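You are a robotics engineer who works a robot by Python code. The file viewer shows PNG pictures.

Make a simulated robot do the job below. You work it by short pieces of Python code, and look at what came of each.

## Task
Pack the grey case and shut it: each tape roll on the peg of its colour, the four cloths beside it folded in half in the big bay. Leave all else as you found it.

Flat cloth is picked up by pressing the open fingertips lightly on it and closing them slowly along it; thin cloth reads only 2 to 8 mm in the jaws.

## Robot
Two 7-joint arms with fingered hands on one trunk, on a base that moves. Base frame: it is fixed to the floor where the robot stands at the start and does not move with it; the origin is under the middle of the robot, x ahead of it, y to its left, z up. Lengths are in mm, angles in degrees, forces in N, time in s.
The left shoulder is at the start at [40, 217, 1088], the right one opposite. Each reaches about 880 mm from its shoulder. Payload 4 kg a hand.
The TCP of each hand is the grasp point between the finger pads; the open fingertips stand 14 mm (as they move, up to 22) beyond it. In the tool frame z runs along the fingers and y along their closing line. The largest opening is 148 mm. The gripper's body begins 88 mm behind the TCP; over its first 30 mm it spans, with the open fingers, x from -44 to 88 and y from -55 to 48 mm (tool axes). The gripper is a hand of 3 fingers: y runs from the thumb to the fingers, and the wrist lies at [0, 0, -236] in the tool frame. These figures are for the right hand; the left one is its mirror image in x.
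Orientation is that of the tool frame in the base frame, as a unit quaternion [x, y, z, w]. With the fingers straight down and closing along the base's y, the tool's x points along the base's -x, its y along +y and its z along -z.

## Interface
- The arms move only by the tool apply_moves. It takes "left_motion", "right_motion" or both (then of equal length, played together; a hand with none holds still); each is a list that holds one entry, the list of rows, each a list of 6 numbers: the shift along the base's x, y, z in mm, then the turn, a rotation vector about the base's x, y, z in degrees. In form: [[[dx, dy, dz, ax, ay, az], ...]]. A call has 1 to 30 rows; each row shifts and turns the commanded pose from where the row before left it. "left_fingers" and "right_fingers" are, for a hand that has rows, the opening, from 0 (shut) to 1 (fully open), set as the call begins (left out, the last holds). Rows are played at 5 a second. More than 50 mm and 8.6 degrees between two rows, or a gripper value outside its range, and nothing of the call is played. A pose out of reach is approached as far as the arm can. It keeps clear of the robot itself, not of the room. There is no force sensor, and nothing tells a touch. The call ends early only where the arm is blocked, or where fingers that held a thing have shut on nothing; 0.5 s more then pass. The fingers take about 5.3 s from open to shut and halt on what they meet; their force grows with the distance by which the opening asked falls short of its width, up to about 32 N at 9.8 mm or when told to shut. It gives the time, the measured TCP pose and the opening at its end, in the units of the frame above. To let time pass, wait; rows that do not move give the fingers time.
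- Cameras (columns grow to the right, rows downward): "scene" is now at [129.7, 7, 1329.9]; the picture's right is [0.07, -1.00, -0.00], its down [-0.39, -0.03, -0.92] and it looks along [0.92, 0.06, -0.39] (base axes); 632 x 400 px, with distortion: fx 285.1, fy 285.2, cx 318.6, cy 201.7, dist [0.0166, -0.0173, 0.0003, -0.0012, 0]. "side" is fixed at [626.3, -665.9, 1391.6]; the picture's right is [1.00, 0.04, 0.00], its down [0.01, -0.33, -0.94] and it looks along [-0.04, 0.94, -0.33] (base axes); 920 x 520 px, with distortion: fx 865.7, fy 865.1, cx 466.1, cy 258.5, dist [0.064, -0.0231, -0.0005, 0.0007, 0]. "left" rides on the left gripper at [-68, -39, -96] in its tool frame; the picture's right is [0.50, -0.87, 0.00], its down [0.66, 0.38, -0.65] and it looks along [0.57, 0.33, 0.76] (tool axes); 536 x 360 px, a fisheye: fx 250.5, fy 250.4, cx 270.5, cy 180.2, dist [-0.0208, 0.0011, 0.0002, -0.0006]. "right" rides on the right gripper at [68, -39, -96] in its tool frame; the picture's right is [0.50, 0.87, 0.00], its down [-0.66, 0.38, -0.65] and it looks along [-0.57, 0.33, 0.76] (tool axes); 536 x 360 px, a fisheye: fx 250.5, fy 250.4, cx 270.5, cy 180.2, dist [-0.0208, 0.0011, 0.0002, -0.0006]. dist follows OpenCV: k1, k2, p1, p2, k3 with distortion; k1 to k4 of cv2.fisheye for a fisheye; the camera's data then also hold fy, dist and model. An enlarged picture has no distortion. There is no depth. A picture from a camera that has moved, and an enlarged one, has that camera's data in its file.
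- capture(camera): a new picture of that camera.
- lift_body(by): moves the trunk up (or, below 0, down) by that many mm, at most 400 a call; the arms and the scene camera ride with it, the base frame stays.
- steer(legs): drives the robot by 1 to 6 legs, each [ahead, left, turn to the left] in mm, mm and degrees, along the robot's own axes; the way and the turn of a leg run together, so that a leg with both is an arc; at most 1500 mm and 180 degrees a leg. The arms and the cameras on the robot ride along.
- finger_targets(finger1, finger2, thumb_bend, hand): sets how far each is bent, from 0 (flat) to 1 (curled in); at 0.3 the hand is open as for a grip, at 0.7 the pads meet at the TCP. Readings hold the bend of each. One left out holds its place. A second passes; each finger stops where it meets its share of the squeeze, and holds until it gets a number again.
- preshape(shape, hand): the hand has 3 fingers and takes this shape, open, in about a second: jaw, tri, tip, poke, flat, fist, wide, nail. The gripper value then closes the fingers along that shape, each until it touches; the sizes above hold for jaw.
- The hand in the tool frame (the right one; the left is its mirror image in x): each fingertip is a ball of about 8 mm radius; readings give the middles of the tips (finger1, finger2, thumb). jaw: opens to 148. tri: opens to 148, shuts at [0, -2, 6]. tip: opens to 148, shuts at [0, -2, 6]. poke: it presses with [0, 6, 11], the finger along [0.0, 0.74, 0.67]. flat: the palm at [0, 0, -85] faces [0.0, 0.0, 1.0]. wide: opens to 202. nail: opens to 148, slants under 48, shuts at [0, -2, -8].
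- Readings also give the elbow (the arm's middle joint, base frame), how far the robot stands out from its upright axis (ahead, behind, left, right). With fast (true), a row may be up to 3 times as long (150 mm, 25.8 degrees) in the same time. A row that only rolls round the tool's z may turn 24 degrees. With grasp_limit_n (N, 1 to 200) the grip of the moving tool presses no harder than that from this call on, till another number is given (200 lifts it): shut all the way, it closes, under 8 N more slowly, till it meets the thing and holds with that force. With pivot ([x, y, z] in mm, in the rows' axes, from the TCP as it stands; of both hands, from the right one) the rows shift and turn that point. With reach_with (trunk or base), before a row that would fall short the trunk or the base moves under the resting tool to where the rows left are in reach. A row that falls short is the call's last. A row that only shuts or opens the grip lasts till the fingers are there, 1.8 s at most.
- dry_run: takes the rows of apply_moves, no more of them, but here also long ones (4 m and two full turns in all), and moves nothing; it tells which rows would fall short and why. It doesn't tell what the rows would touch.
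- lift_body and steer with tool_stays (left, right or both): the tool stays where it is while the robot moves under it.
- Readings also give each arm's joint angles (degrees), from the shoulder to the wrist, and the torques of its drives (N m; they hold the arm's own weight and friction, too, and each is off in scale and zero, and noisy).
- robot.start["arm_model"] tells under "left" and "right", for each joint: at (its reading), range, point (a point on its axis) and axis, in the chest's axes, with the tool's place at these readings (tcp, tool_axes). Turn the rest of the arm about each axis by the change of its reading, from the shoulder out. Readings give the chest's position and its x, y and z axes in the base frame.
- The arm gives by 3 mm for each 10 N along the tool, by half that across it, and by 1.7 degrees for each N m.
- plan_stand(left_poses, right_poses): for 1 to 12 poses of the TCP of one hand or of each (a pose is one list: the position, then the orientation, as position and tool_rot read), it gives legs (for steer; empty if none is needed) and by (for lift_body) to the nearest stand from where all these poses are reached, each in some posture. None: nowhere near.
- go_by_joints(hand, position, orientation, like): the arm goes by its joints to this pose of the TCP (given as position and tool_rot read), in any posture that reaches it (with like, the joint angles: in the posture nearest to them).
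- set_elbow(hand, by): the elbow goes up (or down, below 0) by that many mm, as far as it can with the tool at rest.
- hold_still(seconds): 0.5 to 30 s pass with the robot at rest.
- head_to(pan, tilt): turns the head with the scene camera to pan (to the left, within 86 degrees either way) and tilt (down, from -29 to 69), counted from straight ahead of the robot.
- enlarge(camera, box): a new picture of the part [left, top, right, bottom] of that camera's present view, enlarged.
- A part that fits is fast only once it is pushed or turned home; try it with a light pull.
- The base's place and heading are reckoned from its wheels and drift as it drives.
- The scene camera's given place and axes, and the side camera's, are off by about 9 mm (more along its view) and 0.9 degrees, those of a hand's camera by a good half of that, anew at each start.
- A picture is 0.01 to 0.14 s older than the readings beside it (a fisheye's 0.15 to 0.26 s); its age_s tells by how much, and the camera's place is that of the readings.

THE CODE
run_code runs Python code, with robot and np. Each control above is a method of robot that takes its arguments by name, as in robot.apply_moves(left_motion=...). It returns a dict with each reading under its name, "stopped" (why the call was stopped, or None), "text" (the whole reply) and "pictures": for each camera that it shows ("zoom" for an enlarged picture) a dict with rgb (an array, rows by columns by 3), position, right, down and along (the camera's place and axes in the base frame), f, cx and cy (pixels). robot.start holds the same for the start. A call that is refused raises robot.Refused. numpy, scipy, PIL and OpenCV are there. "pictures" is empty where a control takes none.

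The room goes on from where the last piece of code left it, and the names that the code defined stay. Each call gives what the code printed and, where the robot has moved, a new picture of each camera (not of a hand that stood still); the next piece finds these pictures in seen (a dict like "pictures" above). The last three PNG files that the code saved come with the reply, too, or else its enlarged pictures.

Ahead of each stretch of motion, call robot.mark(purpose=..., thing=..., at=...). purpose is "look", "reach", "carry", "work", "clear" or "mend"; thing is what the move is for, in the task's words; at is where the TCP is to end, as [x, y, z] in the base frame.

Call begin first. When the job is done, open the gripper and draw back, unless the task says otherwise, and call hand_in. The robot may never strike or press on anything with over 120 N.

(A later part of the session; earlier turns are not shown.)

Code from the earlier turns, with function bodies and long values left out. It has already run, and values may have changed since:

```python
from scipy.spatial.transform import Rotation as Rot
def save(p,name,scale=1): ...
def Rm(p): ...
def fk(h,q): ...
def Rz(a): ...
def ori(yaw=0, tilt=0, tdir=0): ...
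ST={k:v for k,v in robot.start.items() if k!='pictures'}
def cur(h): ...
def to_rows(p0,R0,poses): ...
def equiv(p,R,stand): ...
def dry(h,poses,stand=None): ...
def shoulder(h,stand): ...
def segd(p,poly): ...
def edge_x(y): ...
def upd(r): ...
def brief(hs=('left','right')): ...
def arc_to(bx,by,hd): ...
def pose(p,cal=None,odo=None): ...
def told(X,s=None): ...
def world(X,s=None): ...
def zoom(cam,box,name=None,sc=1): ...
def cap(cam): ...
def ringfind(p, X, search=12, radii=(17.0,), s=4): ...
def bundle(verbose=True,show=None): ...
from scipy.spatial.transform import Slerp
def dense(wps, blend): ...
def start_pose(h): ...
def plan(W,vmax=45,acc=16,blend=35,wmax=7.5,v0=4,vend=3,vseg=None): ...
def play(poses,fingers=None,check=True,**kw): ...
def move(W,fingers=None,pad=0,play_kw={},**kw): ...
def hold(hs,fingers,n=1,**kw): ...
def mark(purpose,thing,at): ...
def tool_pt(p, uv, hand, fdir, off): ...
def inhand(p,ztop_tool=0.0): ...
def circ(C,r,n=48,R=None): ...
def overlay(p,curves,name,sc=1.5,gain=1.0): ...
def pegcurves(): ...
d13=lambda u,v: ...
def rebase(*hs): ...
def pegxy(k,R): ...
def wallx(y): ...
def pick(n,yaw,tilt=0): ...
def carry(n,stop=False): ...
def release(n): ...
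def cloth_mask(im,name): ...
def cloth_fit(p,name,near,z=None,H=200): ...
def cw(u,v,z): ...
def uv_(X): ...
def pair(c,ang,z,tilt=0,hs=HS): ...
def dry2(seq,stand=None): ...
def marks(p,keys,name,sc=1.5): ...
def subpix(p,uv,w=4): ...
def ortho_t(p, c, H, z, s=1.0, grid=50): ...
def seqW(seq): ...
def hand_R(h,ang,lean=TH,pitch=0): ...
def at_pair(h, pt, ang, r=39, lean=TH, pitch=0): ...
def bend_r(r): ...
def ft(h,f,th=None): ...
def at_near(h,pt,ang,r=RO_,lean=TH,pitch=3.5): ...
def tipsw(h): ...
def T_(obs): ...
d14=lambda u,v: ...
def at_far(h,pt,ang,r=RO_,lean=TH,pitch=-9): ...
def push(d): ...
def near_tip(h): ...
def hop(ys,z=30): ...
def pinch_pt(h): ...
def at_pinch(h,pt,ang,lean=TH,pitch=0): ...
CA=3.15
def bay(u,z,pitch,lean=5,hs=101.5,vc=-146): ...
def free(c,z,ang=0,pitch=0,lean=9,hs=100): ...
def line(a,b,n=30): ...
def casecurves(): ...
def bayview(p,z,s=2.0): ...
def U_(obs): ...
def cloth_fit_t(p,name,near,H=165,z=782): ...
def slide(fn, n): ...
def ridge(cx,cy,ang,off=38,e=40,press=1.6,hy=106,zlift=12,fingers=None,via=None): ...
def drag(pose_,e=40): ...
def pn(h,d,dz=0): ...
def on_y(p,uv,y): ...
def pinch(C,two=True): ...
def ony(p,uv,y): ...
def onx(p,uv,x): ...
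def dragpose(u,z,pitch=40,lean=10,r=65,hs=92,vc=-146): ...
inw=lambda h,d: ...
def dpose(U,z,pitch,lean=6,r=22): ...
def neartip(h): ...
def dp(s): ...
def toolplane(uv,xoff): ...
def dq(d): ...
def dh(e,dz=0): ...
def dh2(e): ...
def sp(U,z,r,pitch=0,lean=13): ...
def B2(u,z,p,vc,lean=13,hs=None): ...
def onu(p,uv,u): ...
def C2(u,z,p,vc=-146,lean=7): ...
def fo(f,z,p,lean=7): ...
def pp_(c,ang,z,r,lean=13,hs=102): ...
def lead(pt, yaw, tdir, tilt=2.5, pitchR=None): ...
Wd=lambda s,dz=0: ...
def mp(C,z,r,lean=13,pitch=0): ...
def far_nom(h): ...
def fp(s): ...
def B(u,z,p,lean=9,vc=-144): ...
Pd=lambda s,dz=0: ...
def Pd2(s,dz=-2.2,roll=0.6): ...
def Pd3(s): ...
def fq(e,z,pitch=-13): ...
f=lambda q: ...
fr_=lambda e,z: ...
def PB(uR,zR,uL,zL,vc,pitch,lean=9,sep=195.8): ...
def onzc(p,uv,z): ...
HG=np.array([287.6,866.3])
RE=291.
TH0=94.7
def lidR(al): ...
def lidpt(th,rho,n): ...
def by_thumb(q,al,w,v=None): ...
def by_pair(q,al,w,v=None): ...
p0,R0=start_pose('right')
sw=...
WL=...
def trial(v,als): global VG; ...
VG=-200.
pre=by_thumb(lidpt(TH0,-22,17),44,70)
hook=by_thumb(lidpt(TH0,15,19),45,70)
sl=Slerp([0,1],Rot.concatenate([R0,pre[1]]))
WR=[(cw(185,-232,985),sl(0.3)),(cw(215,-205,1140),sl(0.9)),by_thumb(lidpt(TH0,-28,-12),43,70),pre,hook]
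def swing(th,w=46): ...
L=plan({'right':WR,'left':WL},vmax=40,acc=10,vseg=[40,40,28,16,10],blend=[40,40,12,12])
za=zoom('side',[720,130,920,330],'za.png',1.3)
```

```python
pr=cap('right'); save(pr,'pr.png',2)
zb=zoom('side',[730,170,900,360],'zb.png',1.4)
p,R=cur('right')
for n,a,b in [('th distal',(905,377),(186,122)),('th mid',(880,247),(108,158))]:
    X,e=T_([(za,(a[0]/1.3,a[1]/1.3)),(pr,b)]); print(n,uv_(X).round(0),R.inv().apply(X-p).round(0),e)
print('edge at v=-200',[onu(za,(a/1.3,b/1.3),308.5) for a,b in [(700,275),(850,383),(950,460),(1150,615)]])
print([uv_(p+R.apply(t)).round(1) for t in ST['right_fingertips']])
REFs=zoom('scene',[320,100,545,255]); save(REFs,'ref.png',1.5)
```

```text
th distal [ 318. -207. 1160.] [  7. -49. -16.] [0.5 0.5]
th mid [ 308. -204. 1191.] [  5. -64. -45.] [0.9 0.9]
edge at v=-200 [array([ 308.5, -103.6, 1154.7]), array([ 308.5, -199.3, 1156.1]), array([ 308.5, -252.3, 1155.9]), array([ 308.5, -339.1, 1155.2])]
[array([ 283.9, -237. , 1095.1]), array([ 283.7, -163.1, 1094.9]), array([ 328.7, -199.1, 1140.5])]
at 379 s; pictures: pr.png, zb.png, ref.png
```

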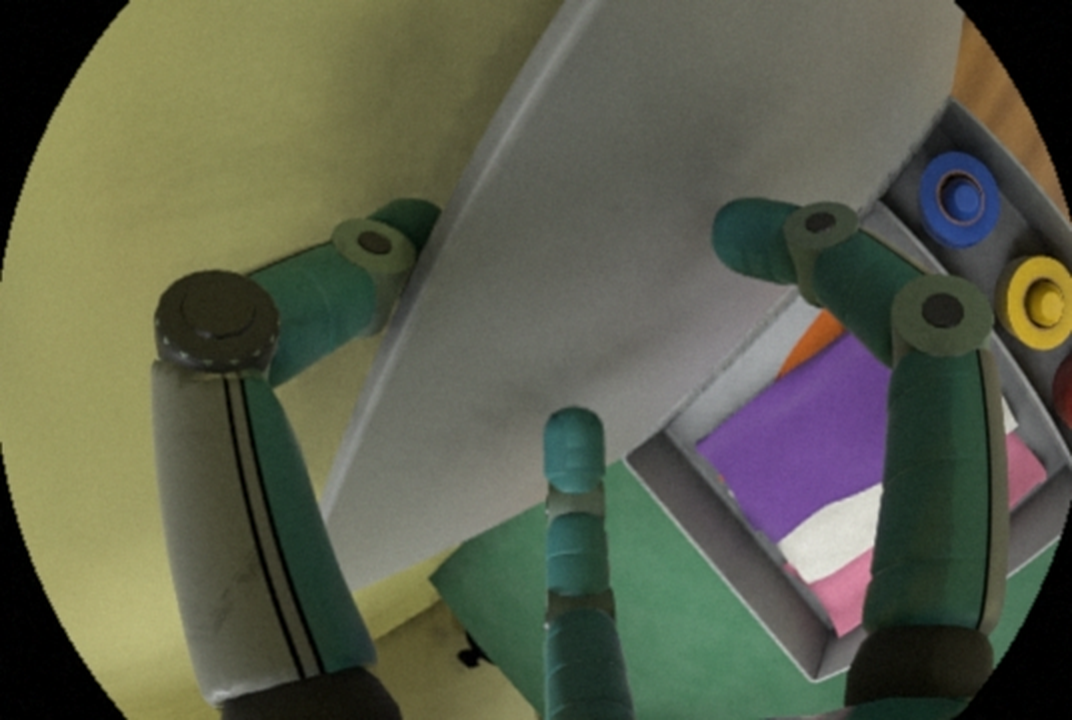

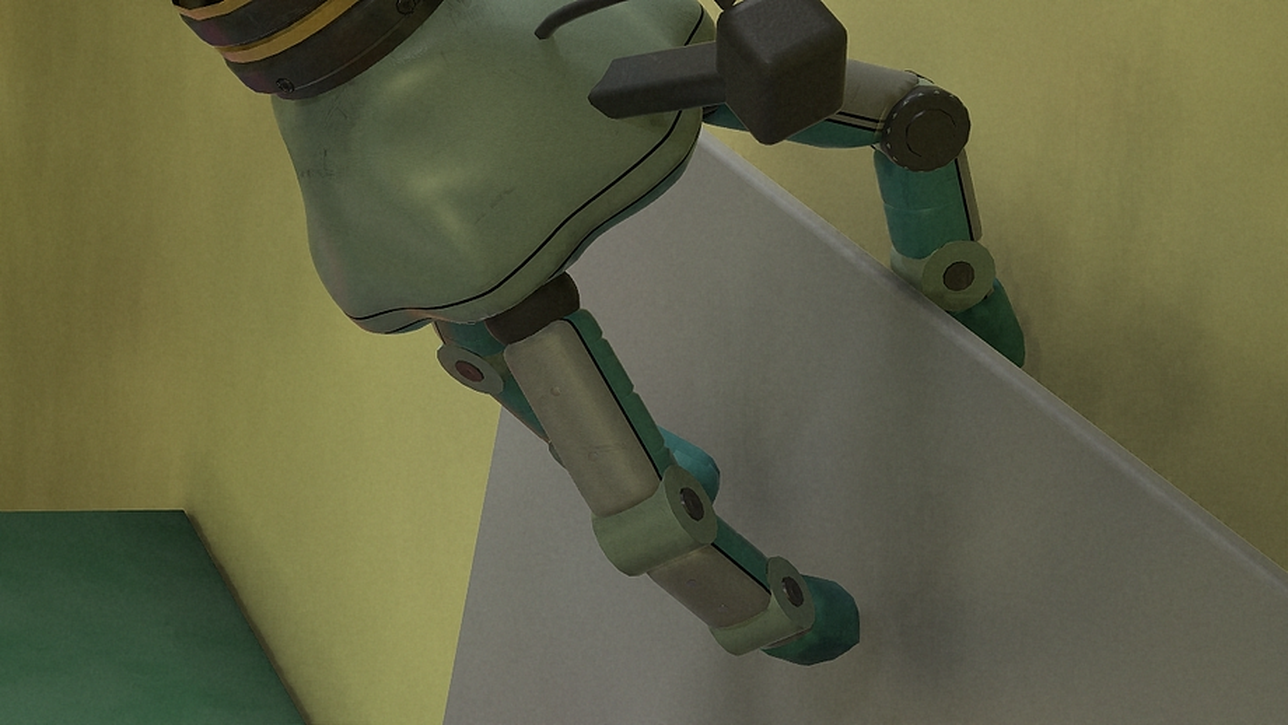

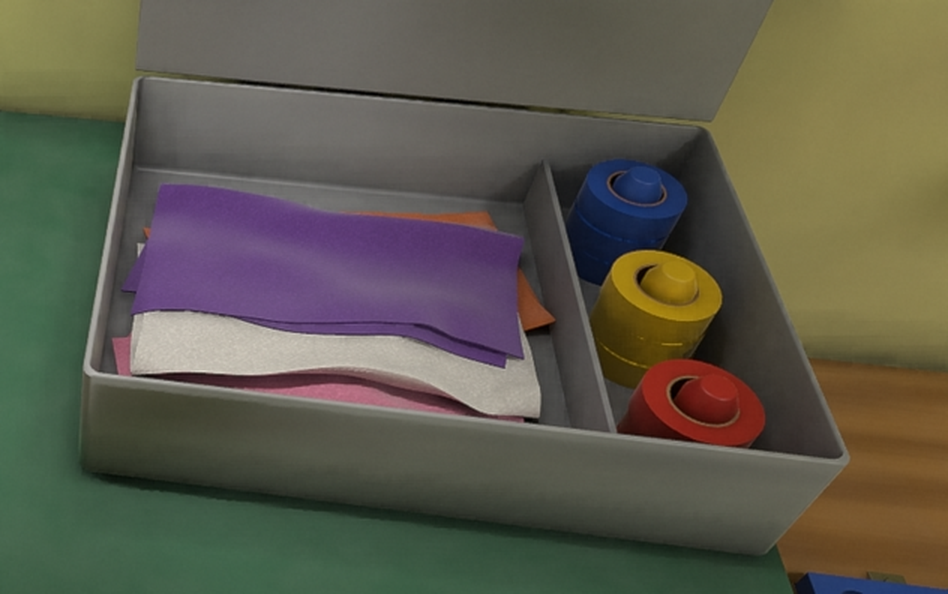

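```python
W_=60
def swing(th):
    al=np.interp(th,[5,70,85,94.7],[50,50,47.5,45]); d=np.radians(th-al); g=1.5*(8+W_/2)
    if th>=86:   # thumb pulls
        ga=np.radians(th-al-23); rho=20; nt=2.5+rho*np.tan(ga)+9/np.cos(ga)
        return by_thumb(lidpt(th,rho,nt),al,W_)
    rho=np.interp(th,[6,15,30,50,60,70,80],[8,12,17,23,30,39,49]); be=np.radians(max(0,al-th-11))
    n=-2.5-rho*np.tan(be)-9/np.cos(be)-np.interp(th,[50,80],[0,12])
    return by_pair(lidpt(th,rho,n),al,W_)
print([(t,uv_(swing(t)[0]).round(0)[[0,2]].tolist()) for t in (94.7,92,90,86,80,70,60,50,40,30,20,12,6)])
mark('work','lid of the grey case',by_pair((-14,840),50,W_)[0])
r=move({'right':[swing(92.5),swing(90)]},{'right':W_},vmax=8,acc=3,v0=2,vend=2,blend=5)
z2=zoom('scene',[320,100,545,255]); 
save(np.vstack([z2['rgb'],np.clip(np.abs(z2['rgb'].astype(int)-REFs['rgb'])*4,0,255).astype(np.uint8)]),'z2.png',1.3)
zb=zoom('side',[680,150,900,400],'zb.png',1.3)
```

```text
[(94.7, [301.0, 1112.0]), (92, [287.0, 1114.0]), (90, [276.0, 1115.0]), (86, [254.0, 1116.0]), (80, [233.0, 1118.0]), (70, [194.0, 1113.0]), (60, [154.0, 1101.0]), (50, [117.0, 1081.0]), (40, [83.0, 1048.0]), (30, [54.0, 1008.0]), (20, [32.0, 962.0]), (12, [20.0, 924.0]), (6, [15.0, 894.0])]
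 right: 4 rows, at [ 866.1   11.8 1116.5], off [-0.7  0.1  1.2], 0.2 deg, w 61.6, t 380.0
at 380 s; pictures: scene, right, side, z2.png, zb.png
```

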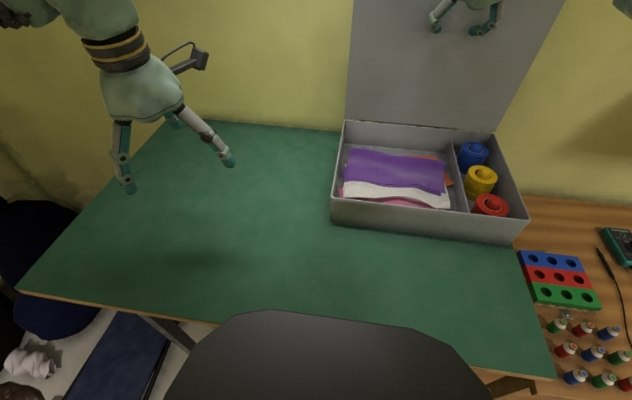

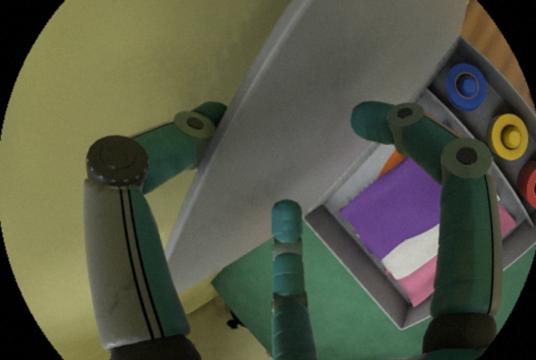

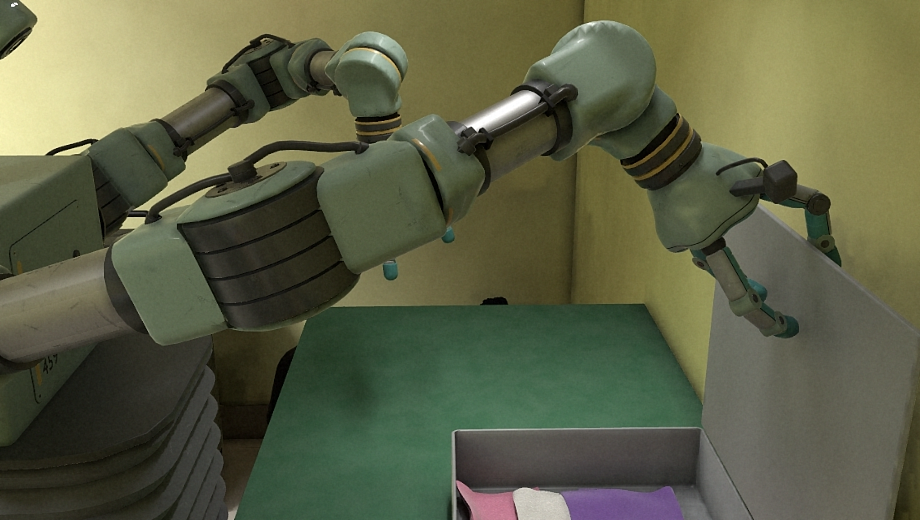

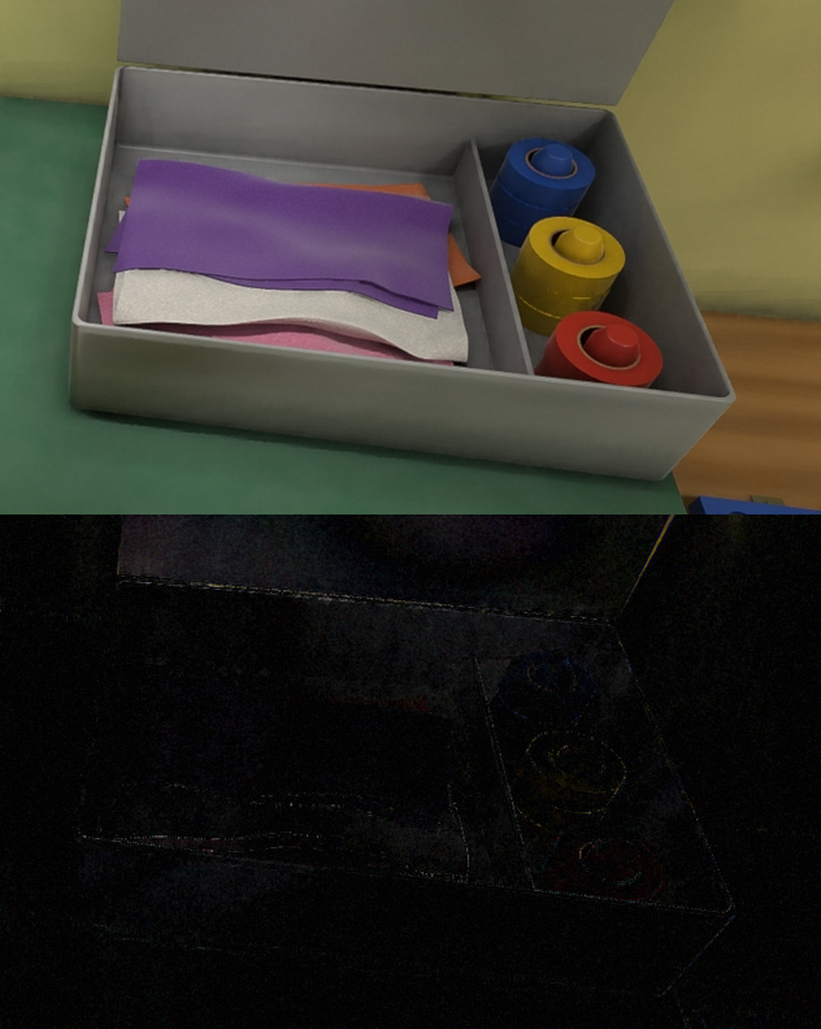

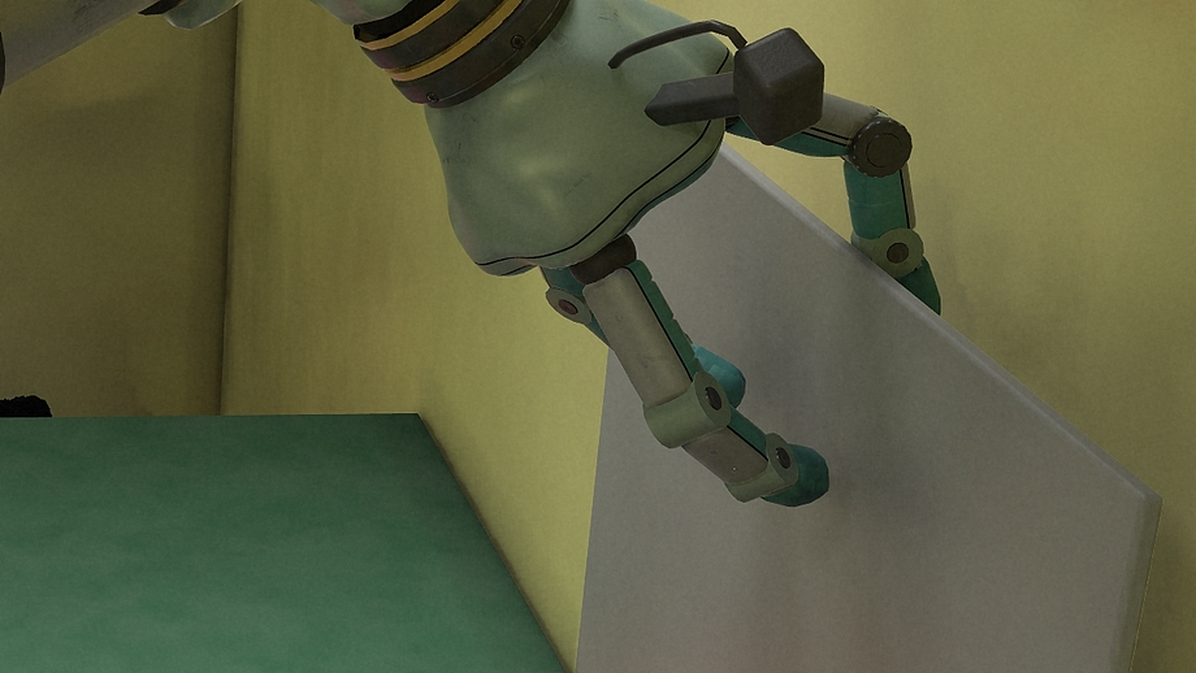

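```python
ths=[86,80,72,64,56,48,40,32,24,18,12,6]
r=move({'right':[swing(t) for t in ths]},vmax=24,acc=4,v0=3,vend=2,blend=15,vseg=[12,18,24,24,24,24,24,24,24,22,18,12])
brief(['right'])
z2=zoom('scene',[320,100,545,275],'z2.png',1.8)
zb=zoom('side',[400,340,740,520],'zb.png',1.4)
```

```text
right: 22 rows, at [606.3  -2.8 895. ], off [-0.1 -0.1  0.6], 0.8 deg, w 60.8, t 385.0
right [606.3  -2.8 895. ] z [ 0.65   0.042 -0.758] yaw -266.7 w 60.8 elbow [444.0, -288.0, 1128.0] q [99.4, 41.4, -104.5, 133.2, -162.5, 99.8, 68.0]
t 385.0 base [79.2, 122.2, 4.5] chest [85.5, 123.0, 1087.2]
at 385 s; pictures: scene, right, side, z2.png, zb.png
```

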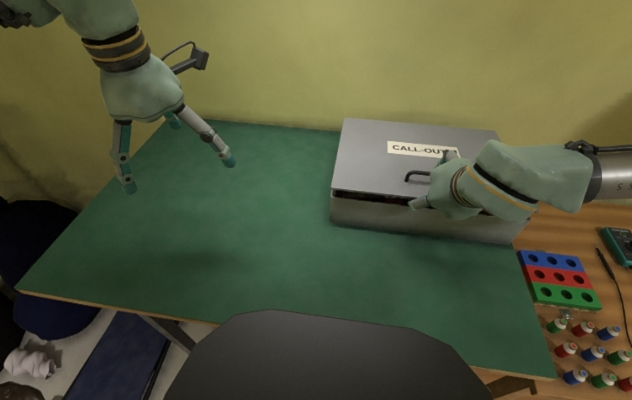

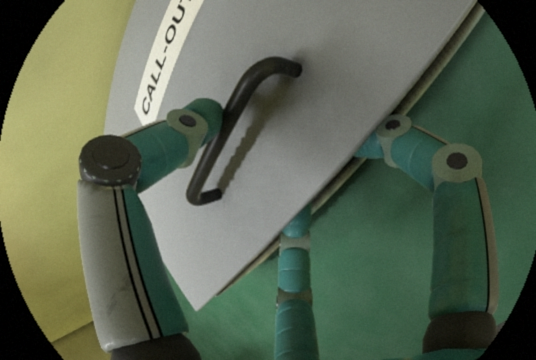

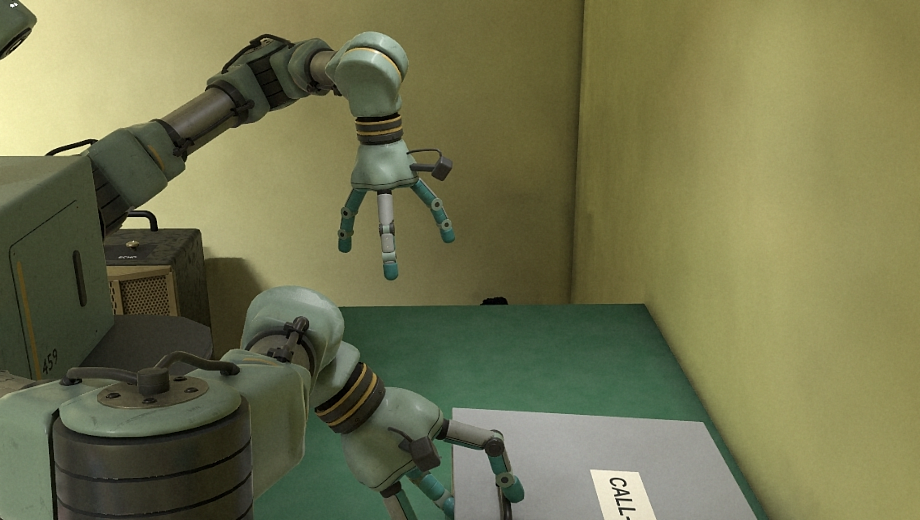

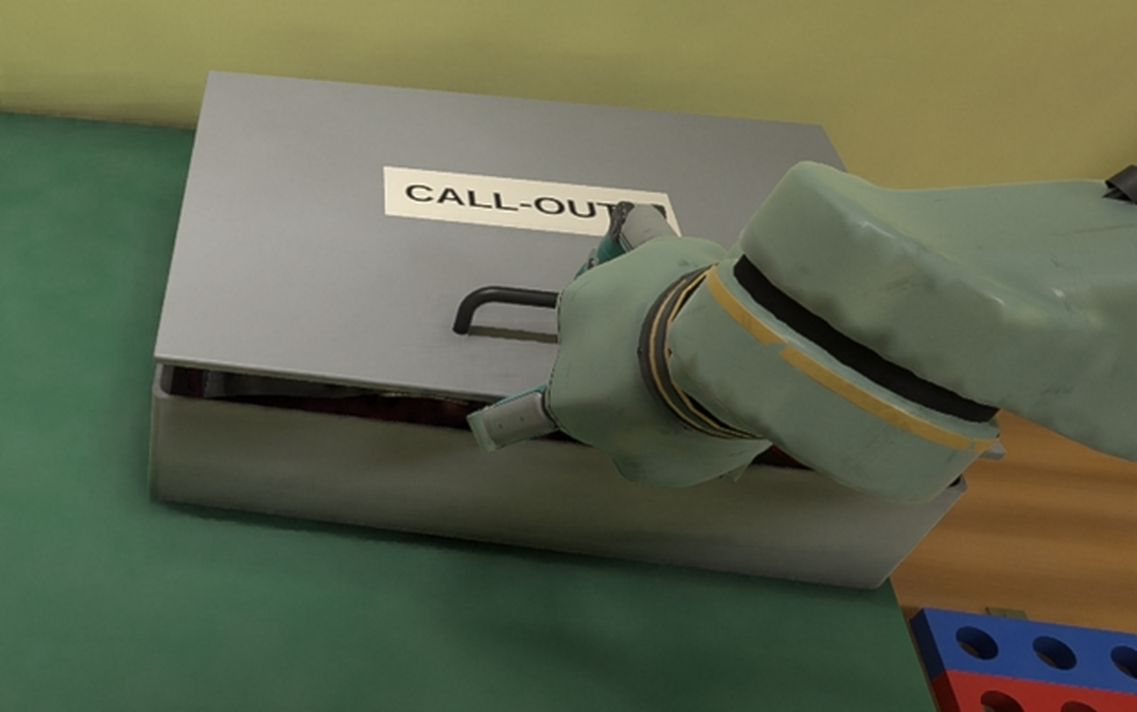

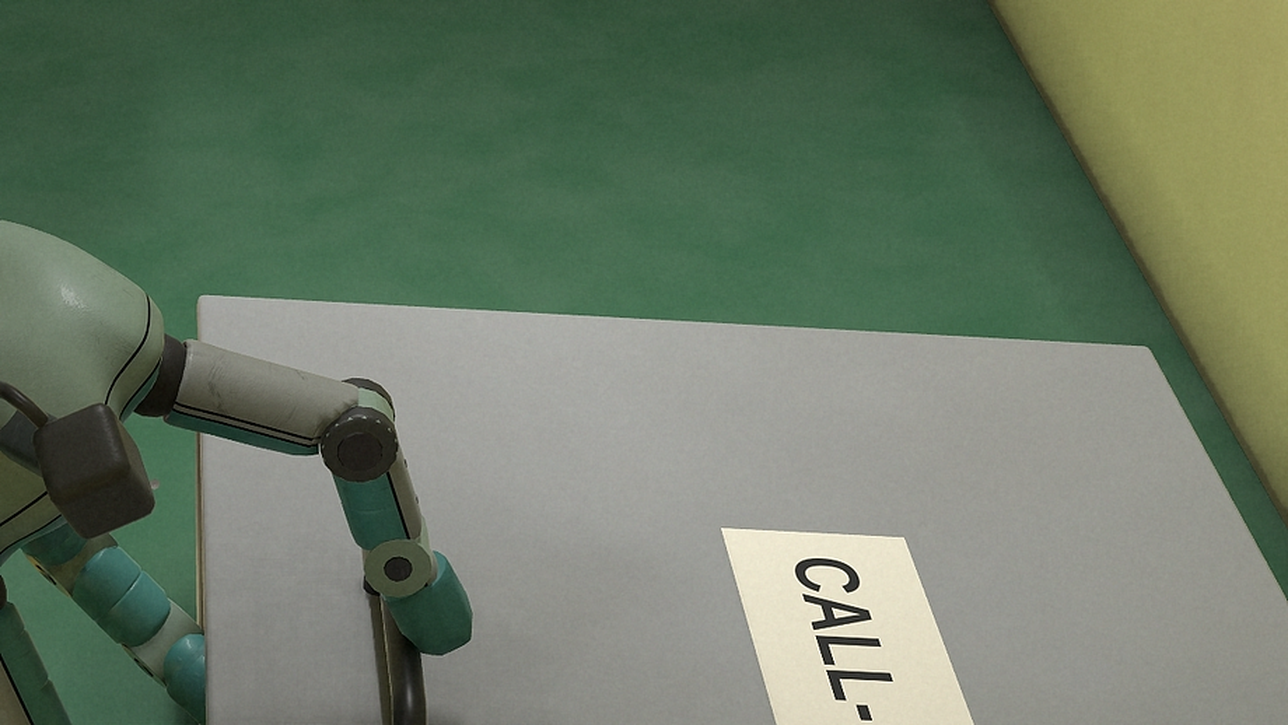

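```python
pr=cap('right'); save(pr,'pr.png',2.2)
p,R=cur('right')
print(ST['right_bend'],ST['right_fingertips'],[uv_(p+R.apply(t)).round(1) for t in ST['right_fingertips']])
print('torques',ST.get('right_torques') or [k for k in ST if 'right' in k])
print('lid front-left top',U_([(zb,(200/1.4,296/1.4)),(z2,(155/1.8,356/1.8))]))
print('lid back-left top',U_([(zb,(1147/1.4,347/1.4)),(z2,(209/1.8,71/1.8))]))
print('handle left foot',U_([(pr,(217,196)),(z2,(460/1.8,331/1.8))]))
print('handle left bend',U_([(pr,(192,190)),(z2,(483/1.8,296/1.8))]))
zr=zoom('right',[150,30,330,220],'zr.png',1.8)
```

```text
[0.57, 0.57, 0.51] [[26.3, 19.4, 4.9], [-25.6, 20.2, 5.4], [-0.1, -43.3, 6.1]] [array([   3.4, -226.4,  878.6]), array([   2.9, -174.5,  877.8]), array([  51.6, -199.9,  918.6])]
torques ['right_position', 'right_tool_rot', 'right_width', 'right_shape', 'right_bend', 'right_fingertips', 'right_joint angles', 'right_joint torques', 'right_elbow', "right joints allow a turn about the tool's z of"]
lid front-left top (array([ -0.,   2., 892.]), array([1., 1.]))
lid back-left top (array([288.,   2., 870.]), array([0.8, 0.8]))
handle left foot (array([  40., -143.,  891.]), array([0.1, 0.1]))
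handle left bend (array([  47., -150.,  910.]), array([0.1, 0.1]))
at 385 s; pictures: pr.png, zr.png
```

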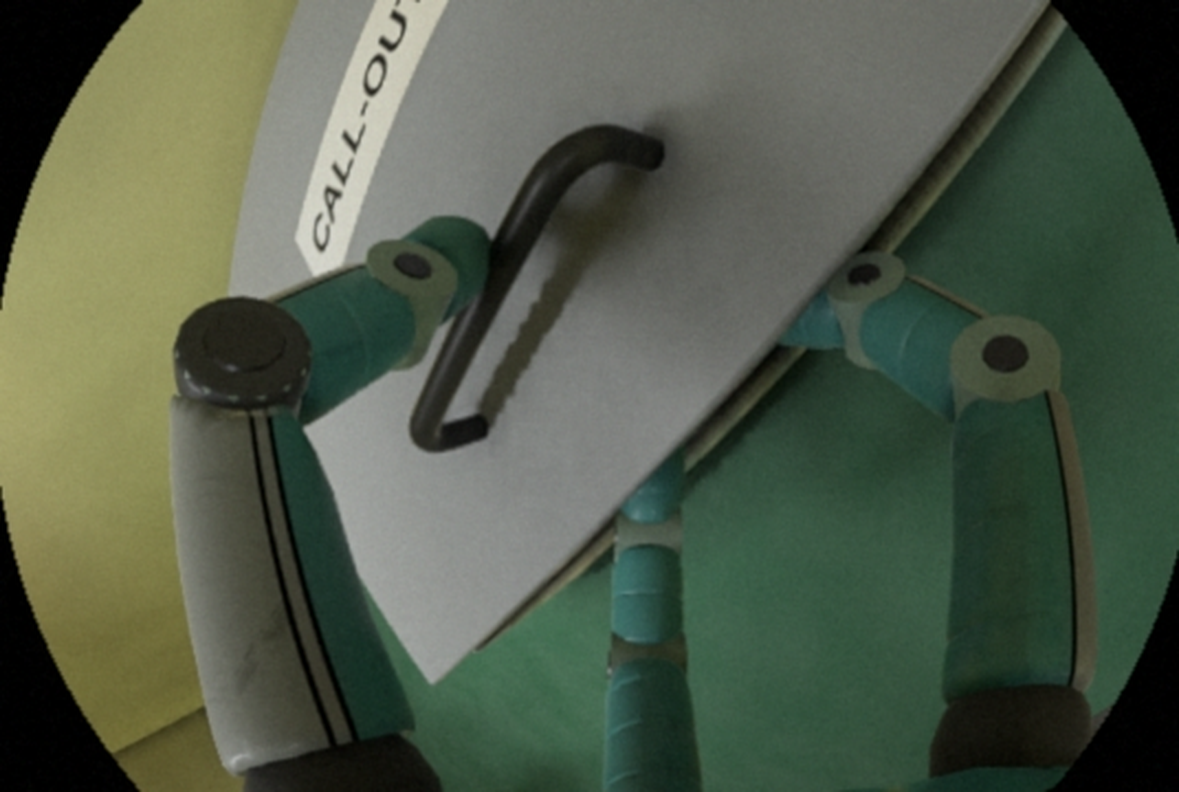

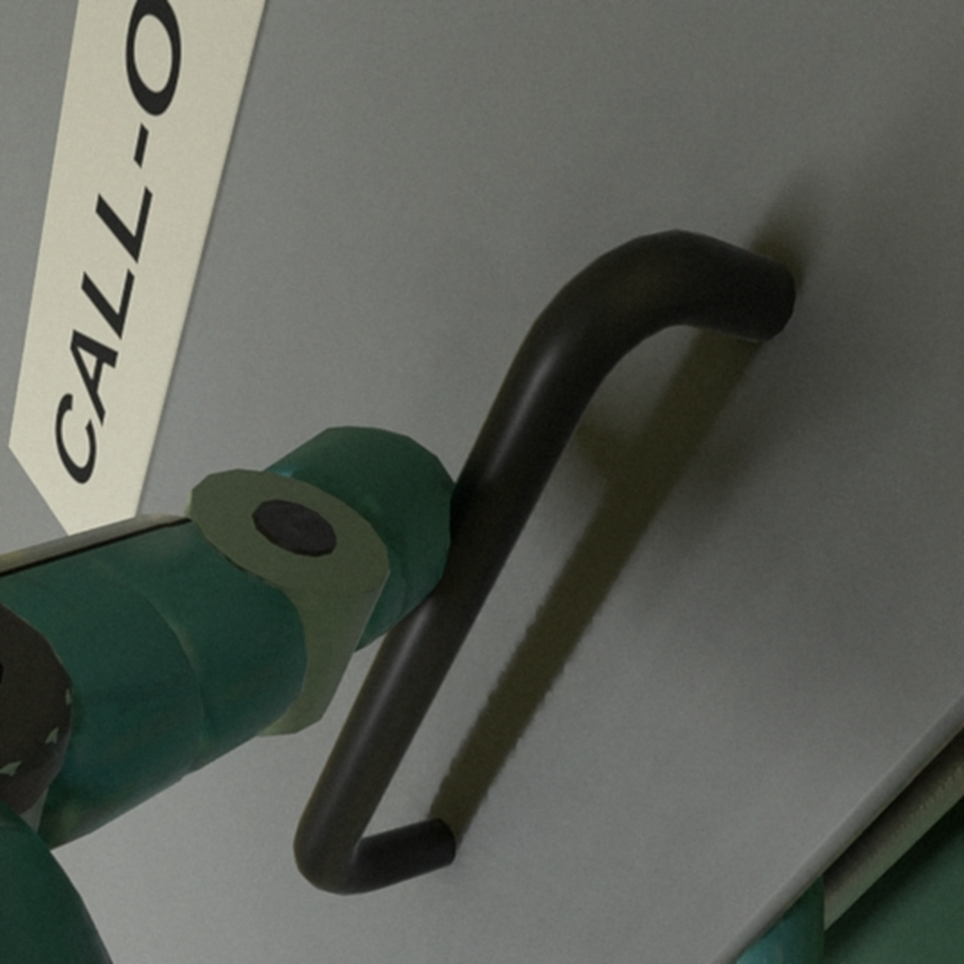

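```python
W2=80
A0=start_pose('right'); print(uv_(A0[0]+A0[1].apply([0,24,6])))
way=[by_pair((-2.5,874),50,W2),by_pair((-6.8,871.5),50.5,W2),by_pair((-9.8,867.5),51,W2),by_pair((-13,865),51.5,W2)]
press=[by_thumb((20,900),54,W2),by_thumb((18,874),56,W2)]
print(dry('right',way+press)[:200])
L=plan({'right':way},vmax=2.5,acc=1.5,v0=1,vend=1.5,blend=2,wmax=1.0)
L={'right':[A0]*2+L['right']}
r=play(L,{'right':W2})
print(ST['right_bend'],[uv_(cur('right')[0]+cur('right')[1].apply(t)).round(1) for t in ST['right_fingertips']])
z2=zoom('scene',[320,100,545,275],'z2.png',1.8)
zb=zoom('side',[400,340,740,520],'zb.png',1.4)
```

```text
[   0.394 -200.     874.342]
every row is in reach
right fingertips at the last pose, as now bent (base frame): [[554.0, -31.0, 837.0], [551.0, 21.0, 837.0], [606.0, -2.0, 871.0]]
 right: 10 rows, at [593.4  -3.2 885.6], off [-0.1  0.2  1. ], 0.2 deg, w 80.5, t 389.0
[0.48, 0.48, 0.48] [array([ -13.3, -240.7,  865.6]), array([ -13.2, -158.5,  865.6]), array([  43.2, -199.4,  911.2])]
at 389 s; pictures: scene, right, side, z2.png, zb.png
```

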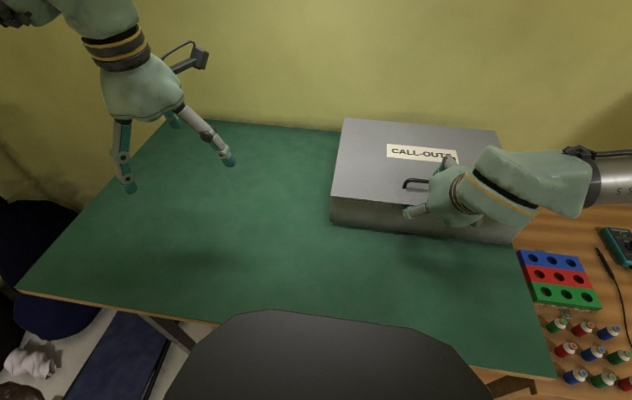

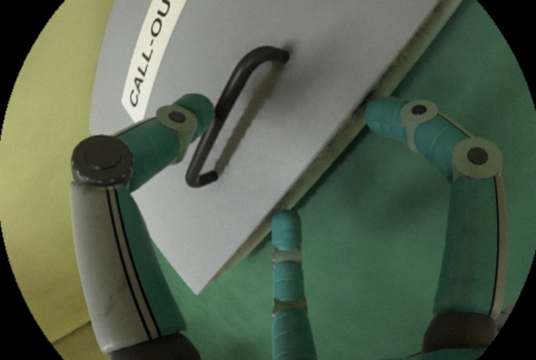

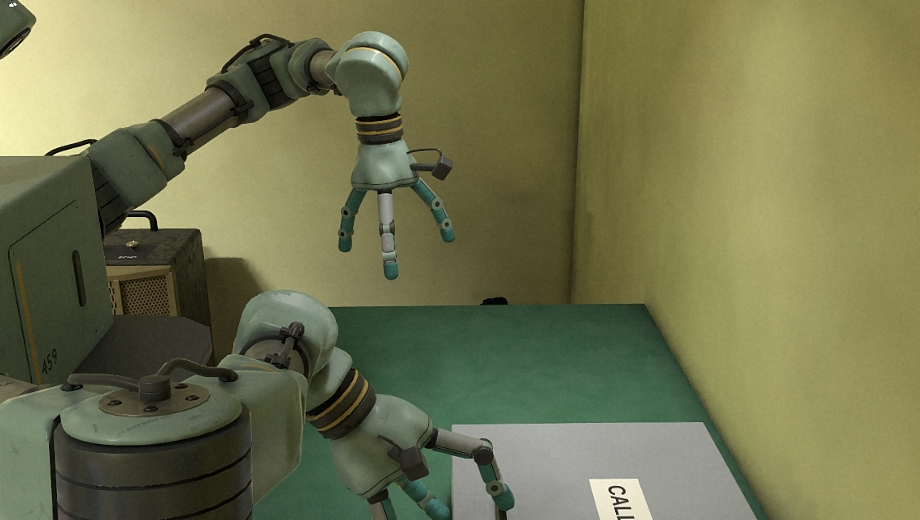

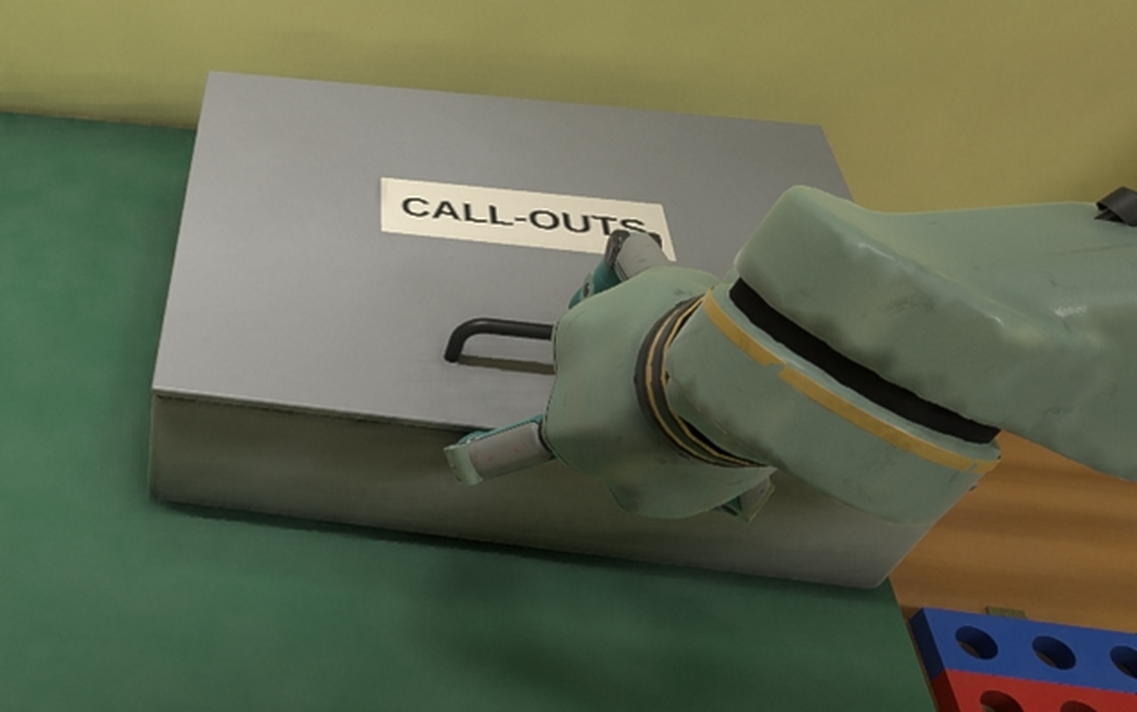

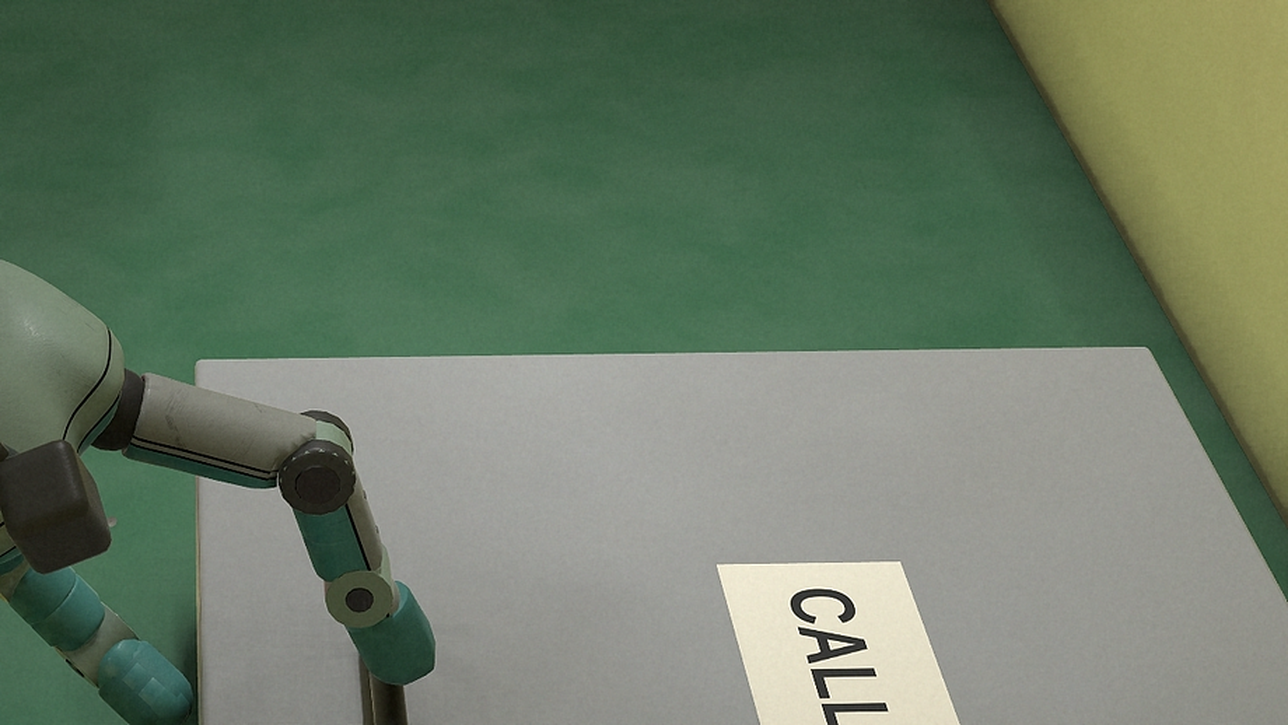

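```python
print('lid front-left top',U_([(zb,(197/1.4,361/1.4)),(z2,(152/1.8,387/1.8))]))
print('lid back-left top',U_([(zb,(1147/1.4,347/1.4)),(z2,(209/1.8,71/1.8))]))
G0=zoom('scene',[322,180,402,230],'g0.png',1.6)
GS0=zoom('side',[440,410,540,470],'gs0.png',1)
zr=zoom('right',[180,150,340,320],'zr.png',1.8)
```

```text
lid front-left top (array([ -1.,   3., 870.]), array([0.5, 0.5]))
lid back-left top (array([288.,   2., 870.]), array([0.8, 0.8]))
at 389 s; pictures: g0.png, gs0.png, zr.png
```

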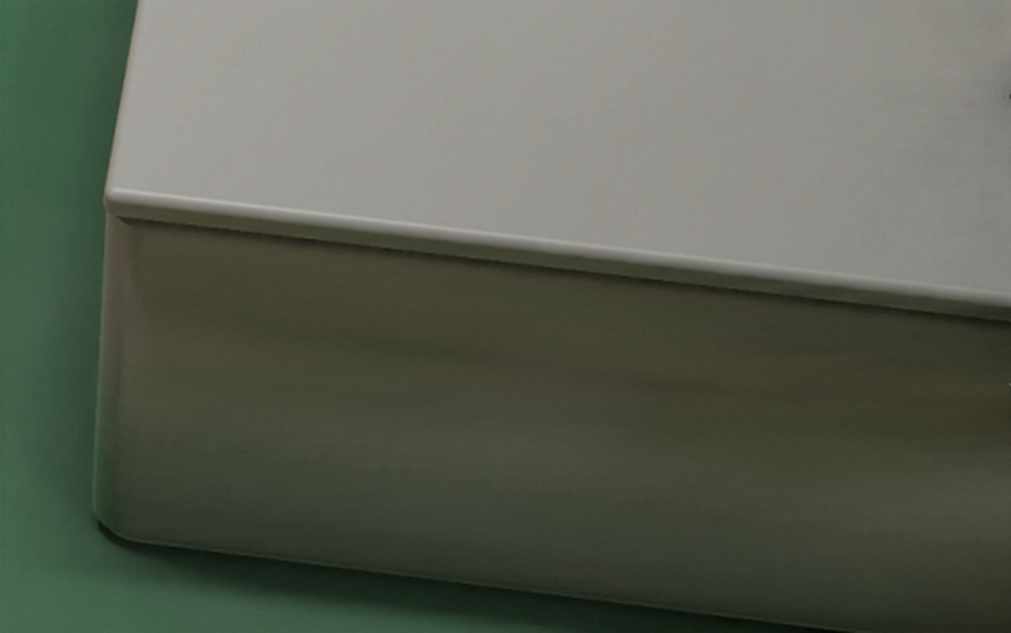

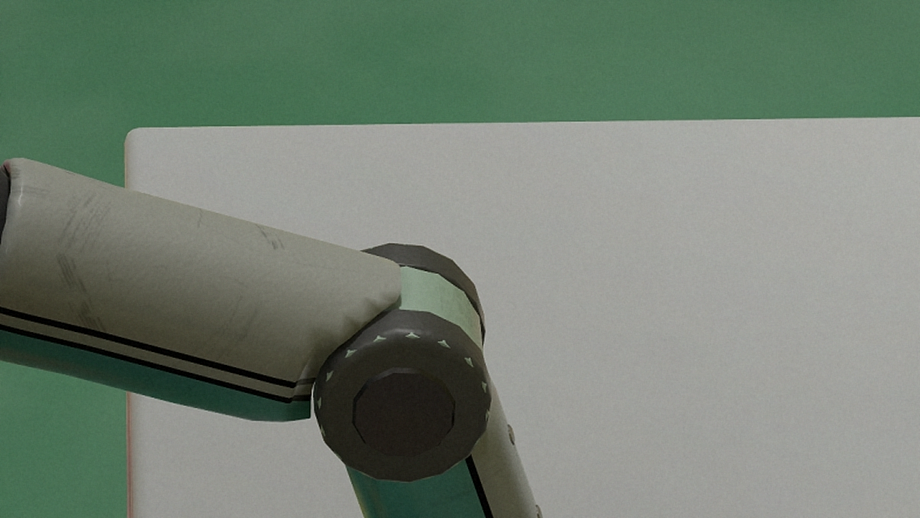

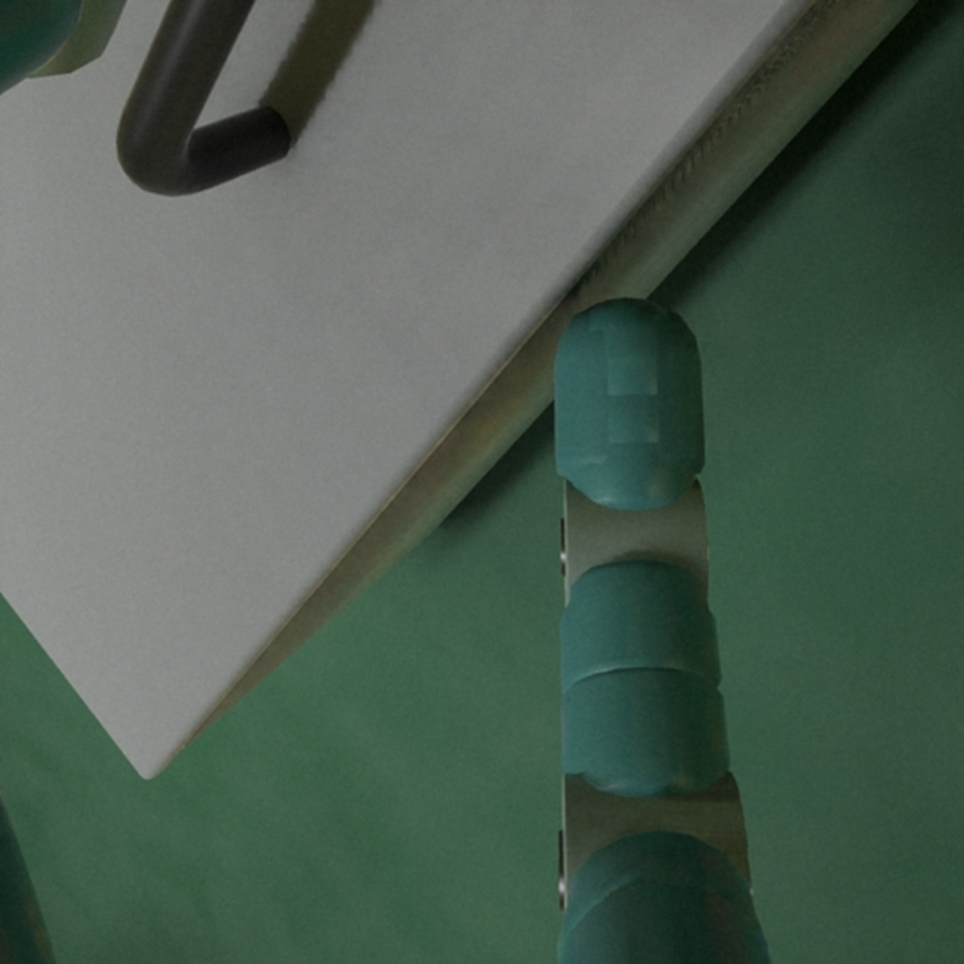

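```python
p,R=start_pose('right')
W=[(p+[-12,-4,30],lidR(55)),(np.array([520.,-110,995]),lidR(70)),(np.array([485.,-215,1015]),lidR(78))]
print(dry('right',W)[:200])
mark('clear','lid of the grey case',W[-1][0])
r=move({'right':W},{'right':148},vmax=32,acc=8,v0=3,vend=3,blend=[15,40])
brief()
z2=zoom('scene',[315,100,545,265],'z2.png',2)
```

```text
every row is in reach
right fingertips at the last pose, as now bent (base frame): [[466.0, -257.0, 1004.0], [461.0, -174.0, 1004.0], [534.0, -212.0, 1019.0]]
 right: 13 rows, at [ 485.2 -215.5 1015.9], off [ 0.2 -0.5  0.9], 0.2 deg, w 147.4, t 392.6
left [ 489.9  428.9 1005.5] z [ 0.09   0.004 -0.996] yaw 3.1 w 147.8 elbow [283.0, 638.0, 1207.0] q [122.2, 55.0, -102.7, 115.4, -109.0, 112.4, -69.0]
right [ 485.2 -215.5 1015.9] z [ 0.207  0.012 -0.978] yaw -267.1 w 147.4 elbow [266.0, -426.0, 1161.0] q [127.7, 74.4, -99.8, 124.8, -118.0, 121.8, 10.3]
t 392.6 base [79.2, 122.2, 4.5] chest [84.4, 121.9, 1087.1]
at 393 s; pictures: scene, right, side, z2.png
```

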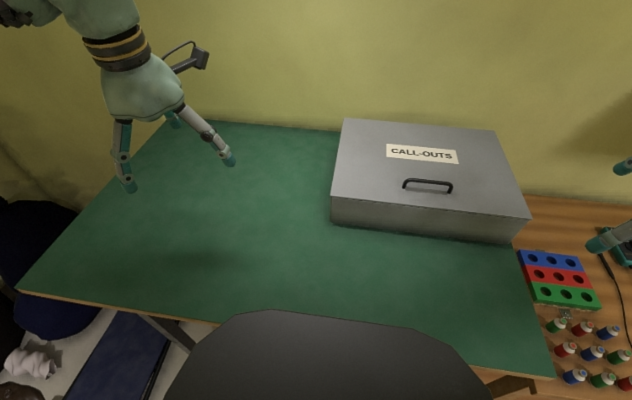

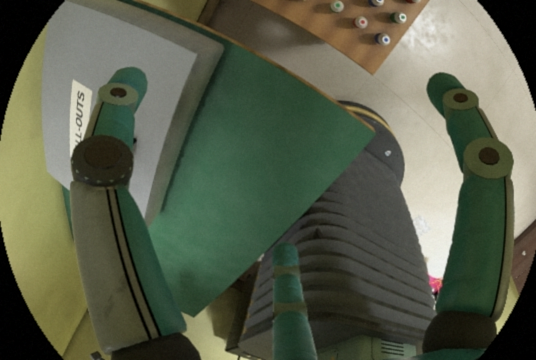

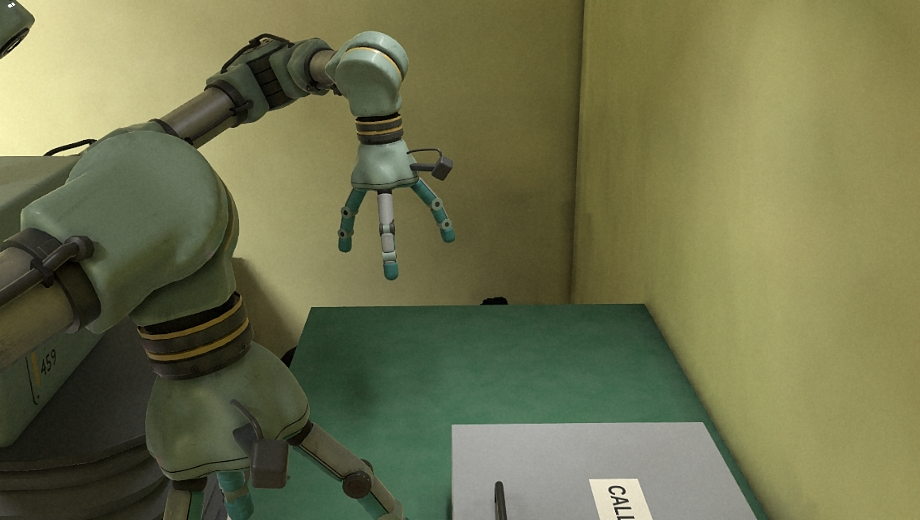

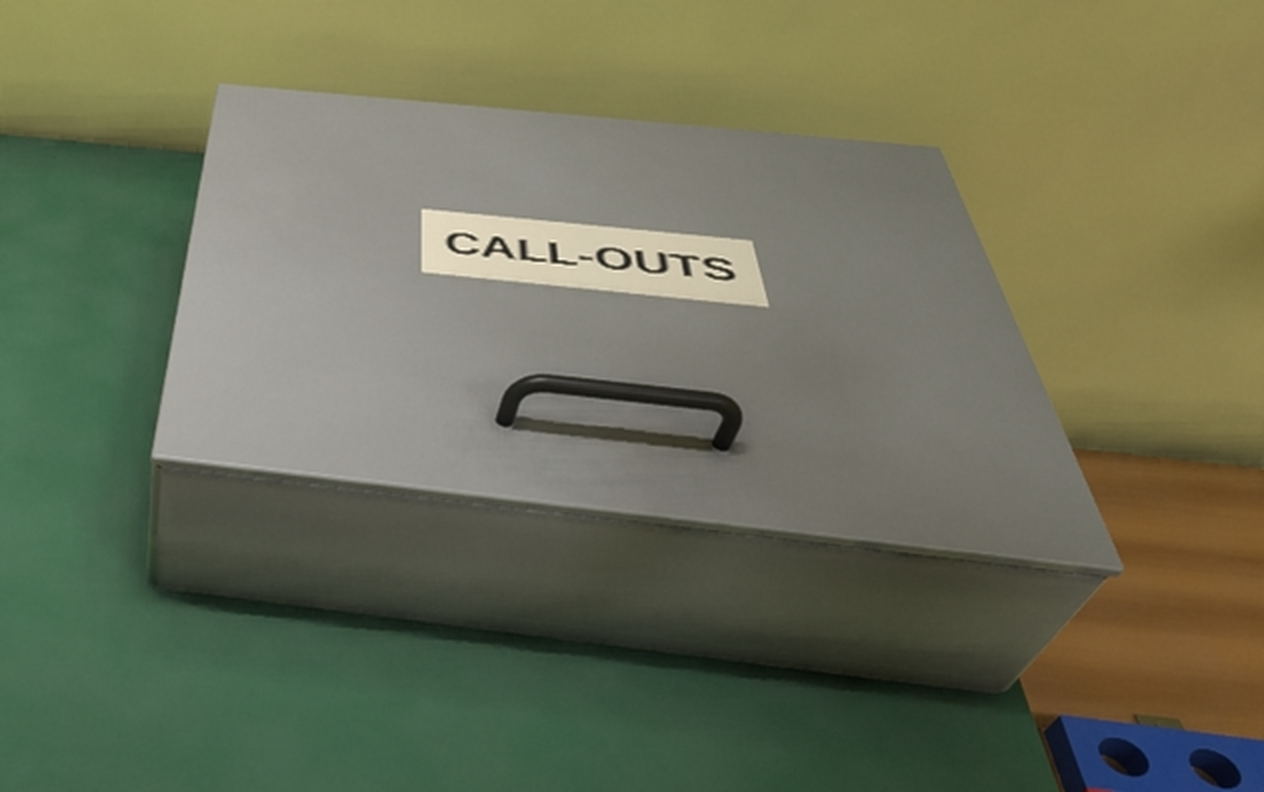

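```python
st=robot.start['pictures']
a=np.vstack([st['side']['rgb'],cap('side')['rgb']]); save(a,'cmp_side.png',1)
b=np.vstack([st['scene']['rgb'],cap('scene')['rgb']]); save(b,'cmp_scene.png',1.5)
z9=zoom('scene',[320,100,545,255])
print('case foot corners now',[onzc(z2,(a/2,b/2),781) for a,b in [(152,585),(1005,692)]],'before lid',[onzc(REFs,(a/1.5,b/1.5),781) for a,b in [(82,468),(765,554)]])
```

```text
case foot corners now [array([ -0.,  -1., 781.]), array([  -0., -378.,  781.])] before lid [array([ -0.,  -0., 781.]), array([   0., -379.,  781.])]
at 393 s; pictures: cmp_side.png, cmp_scene.png
```

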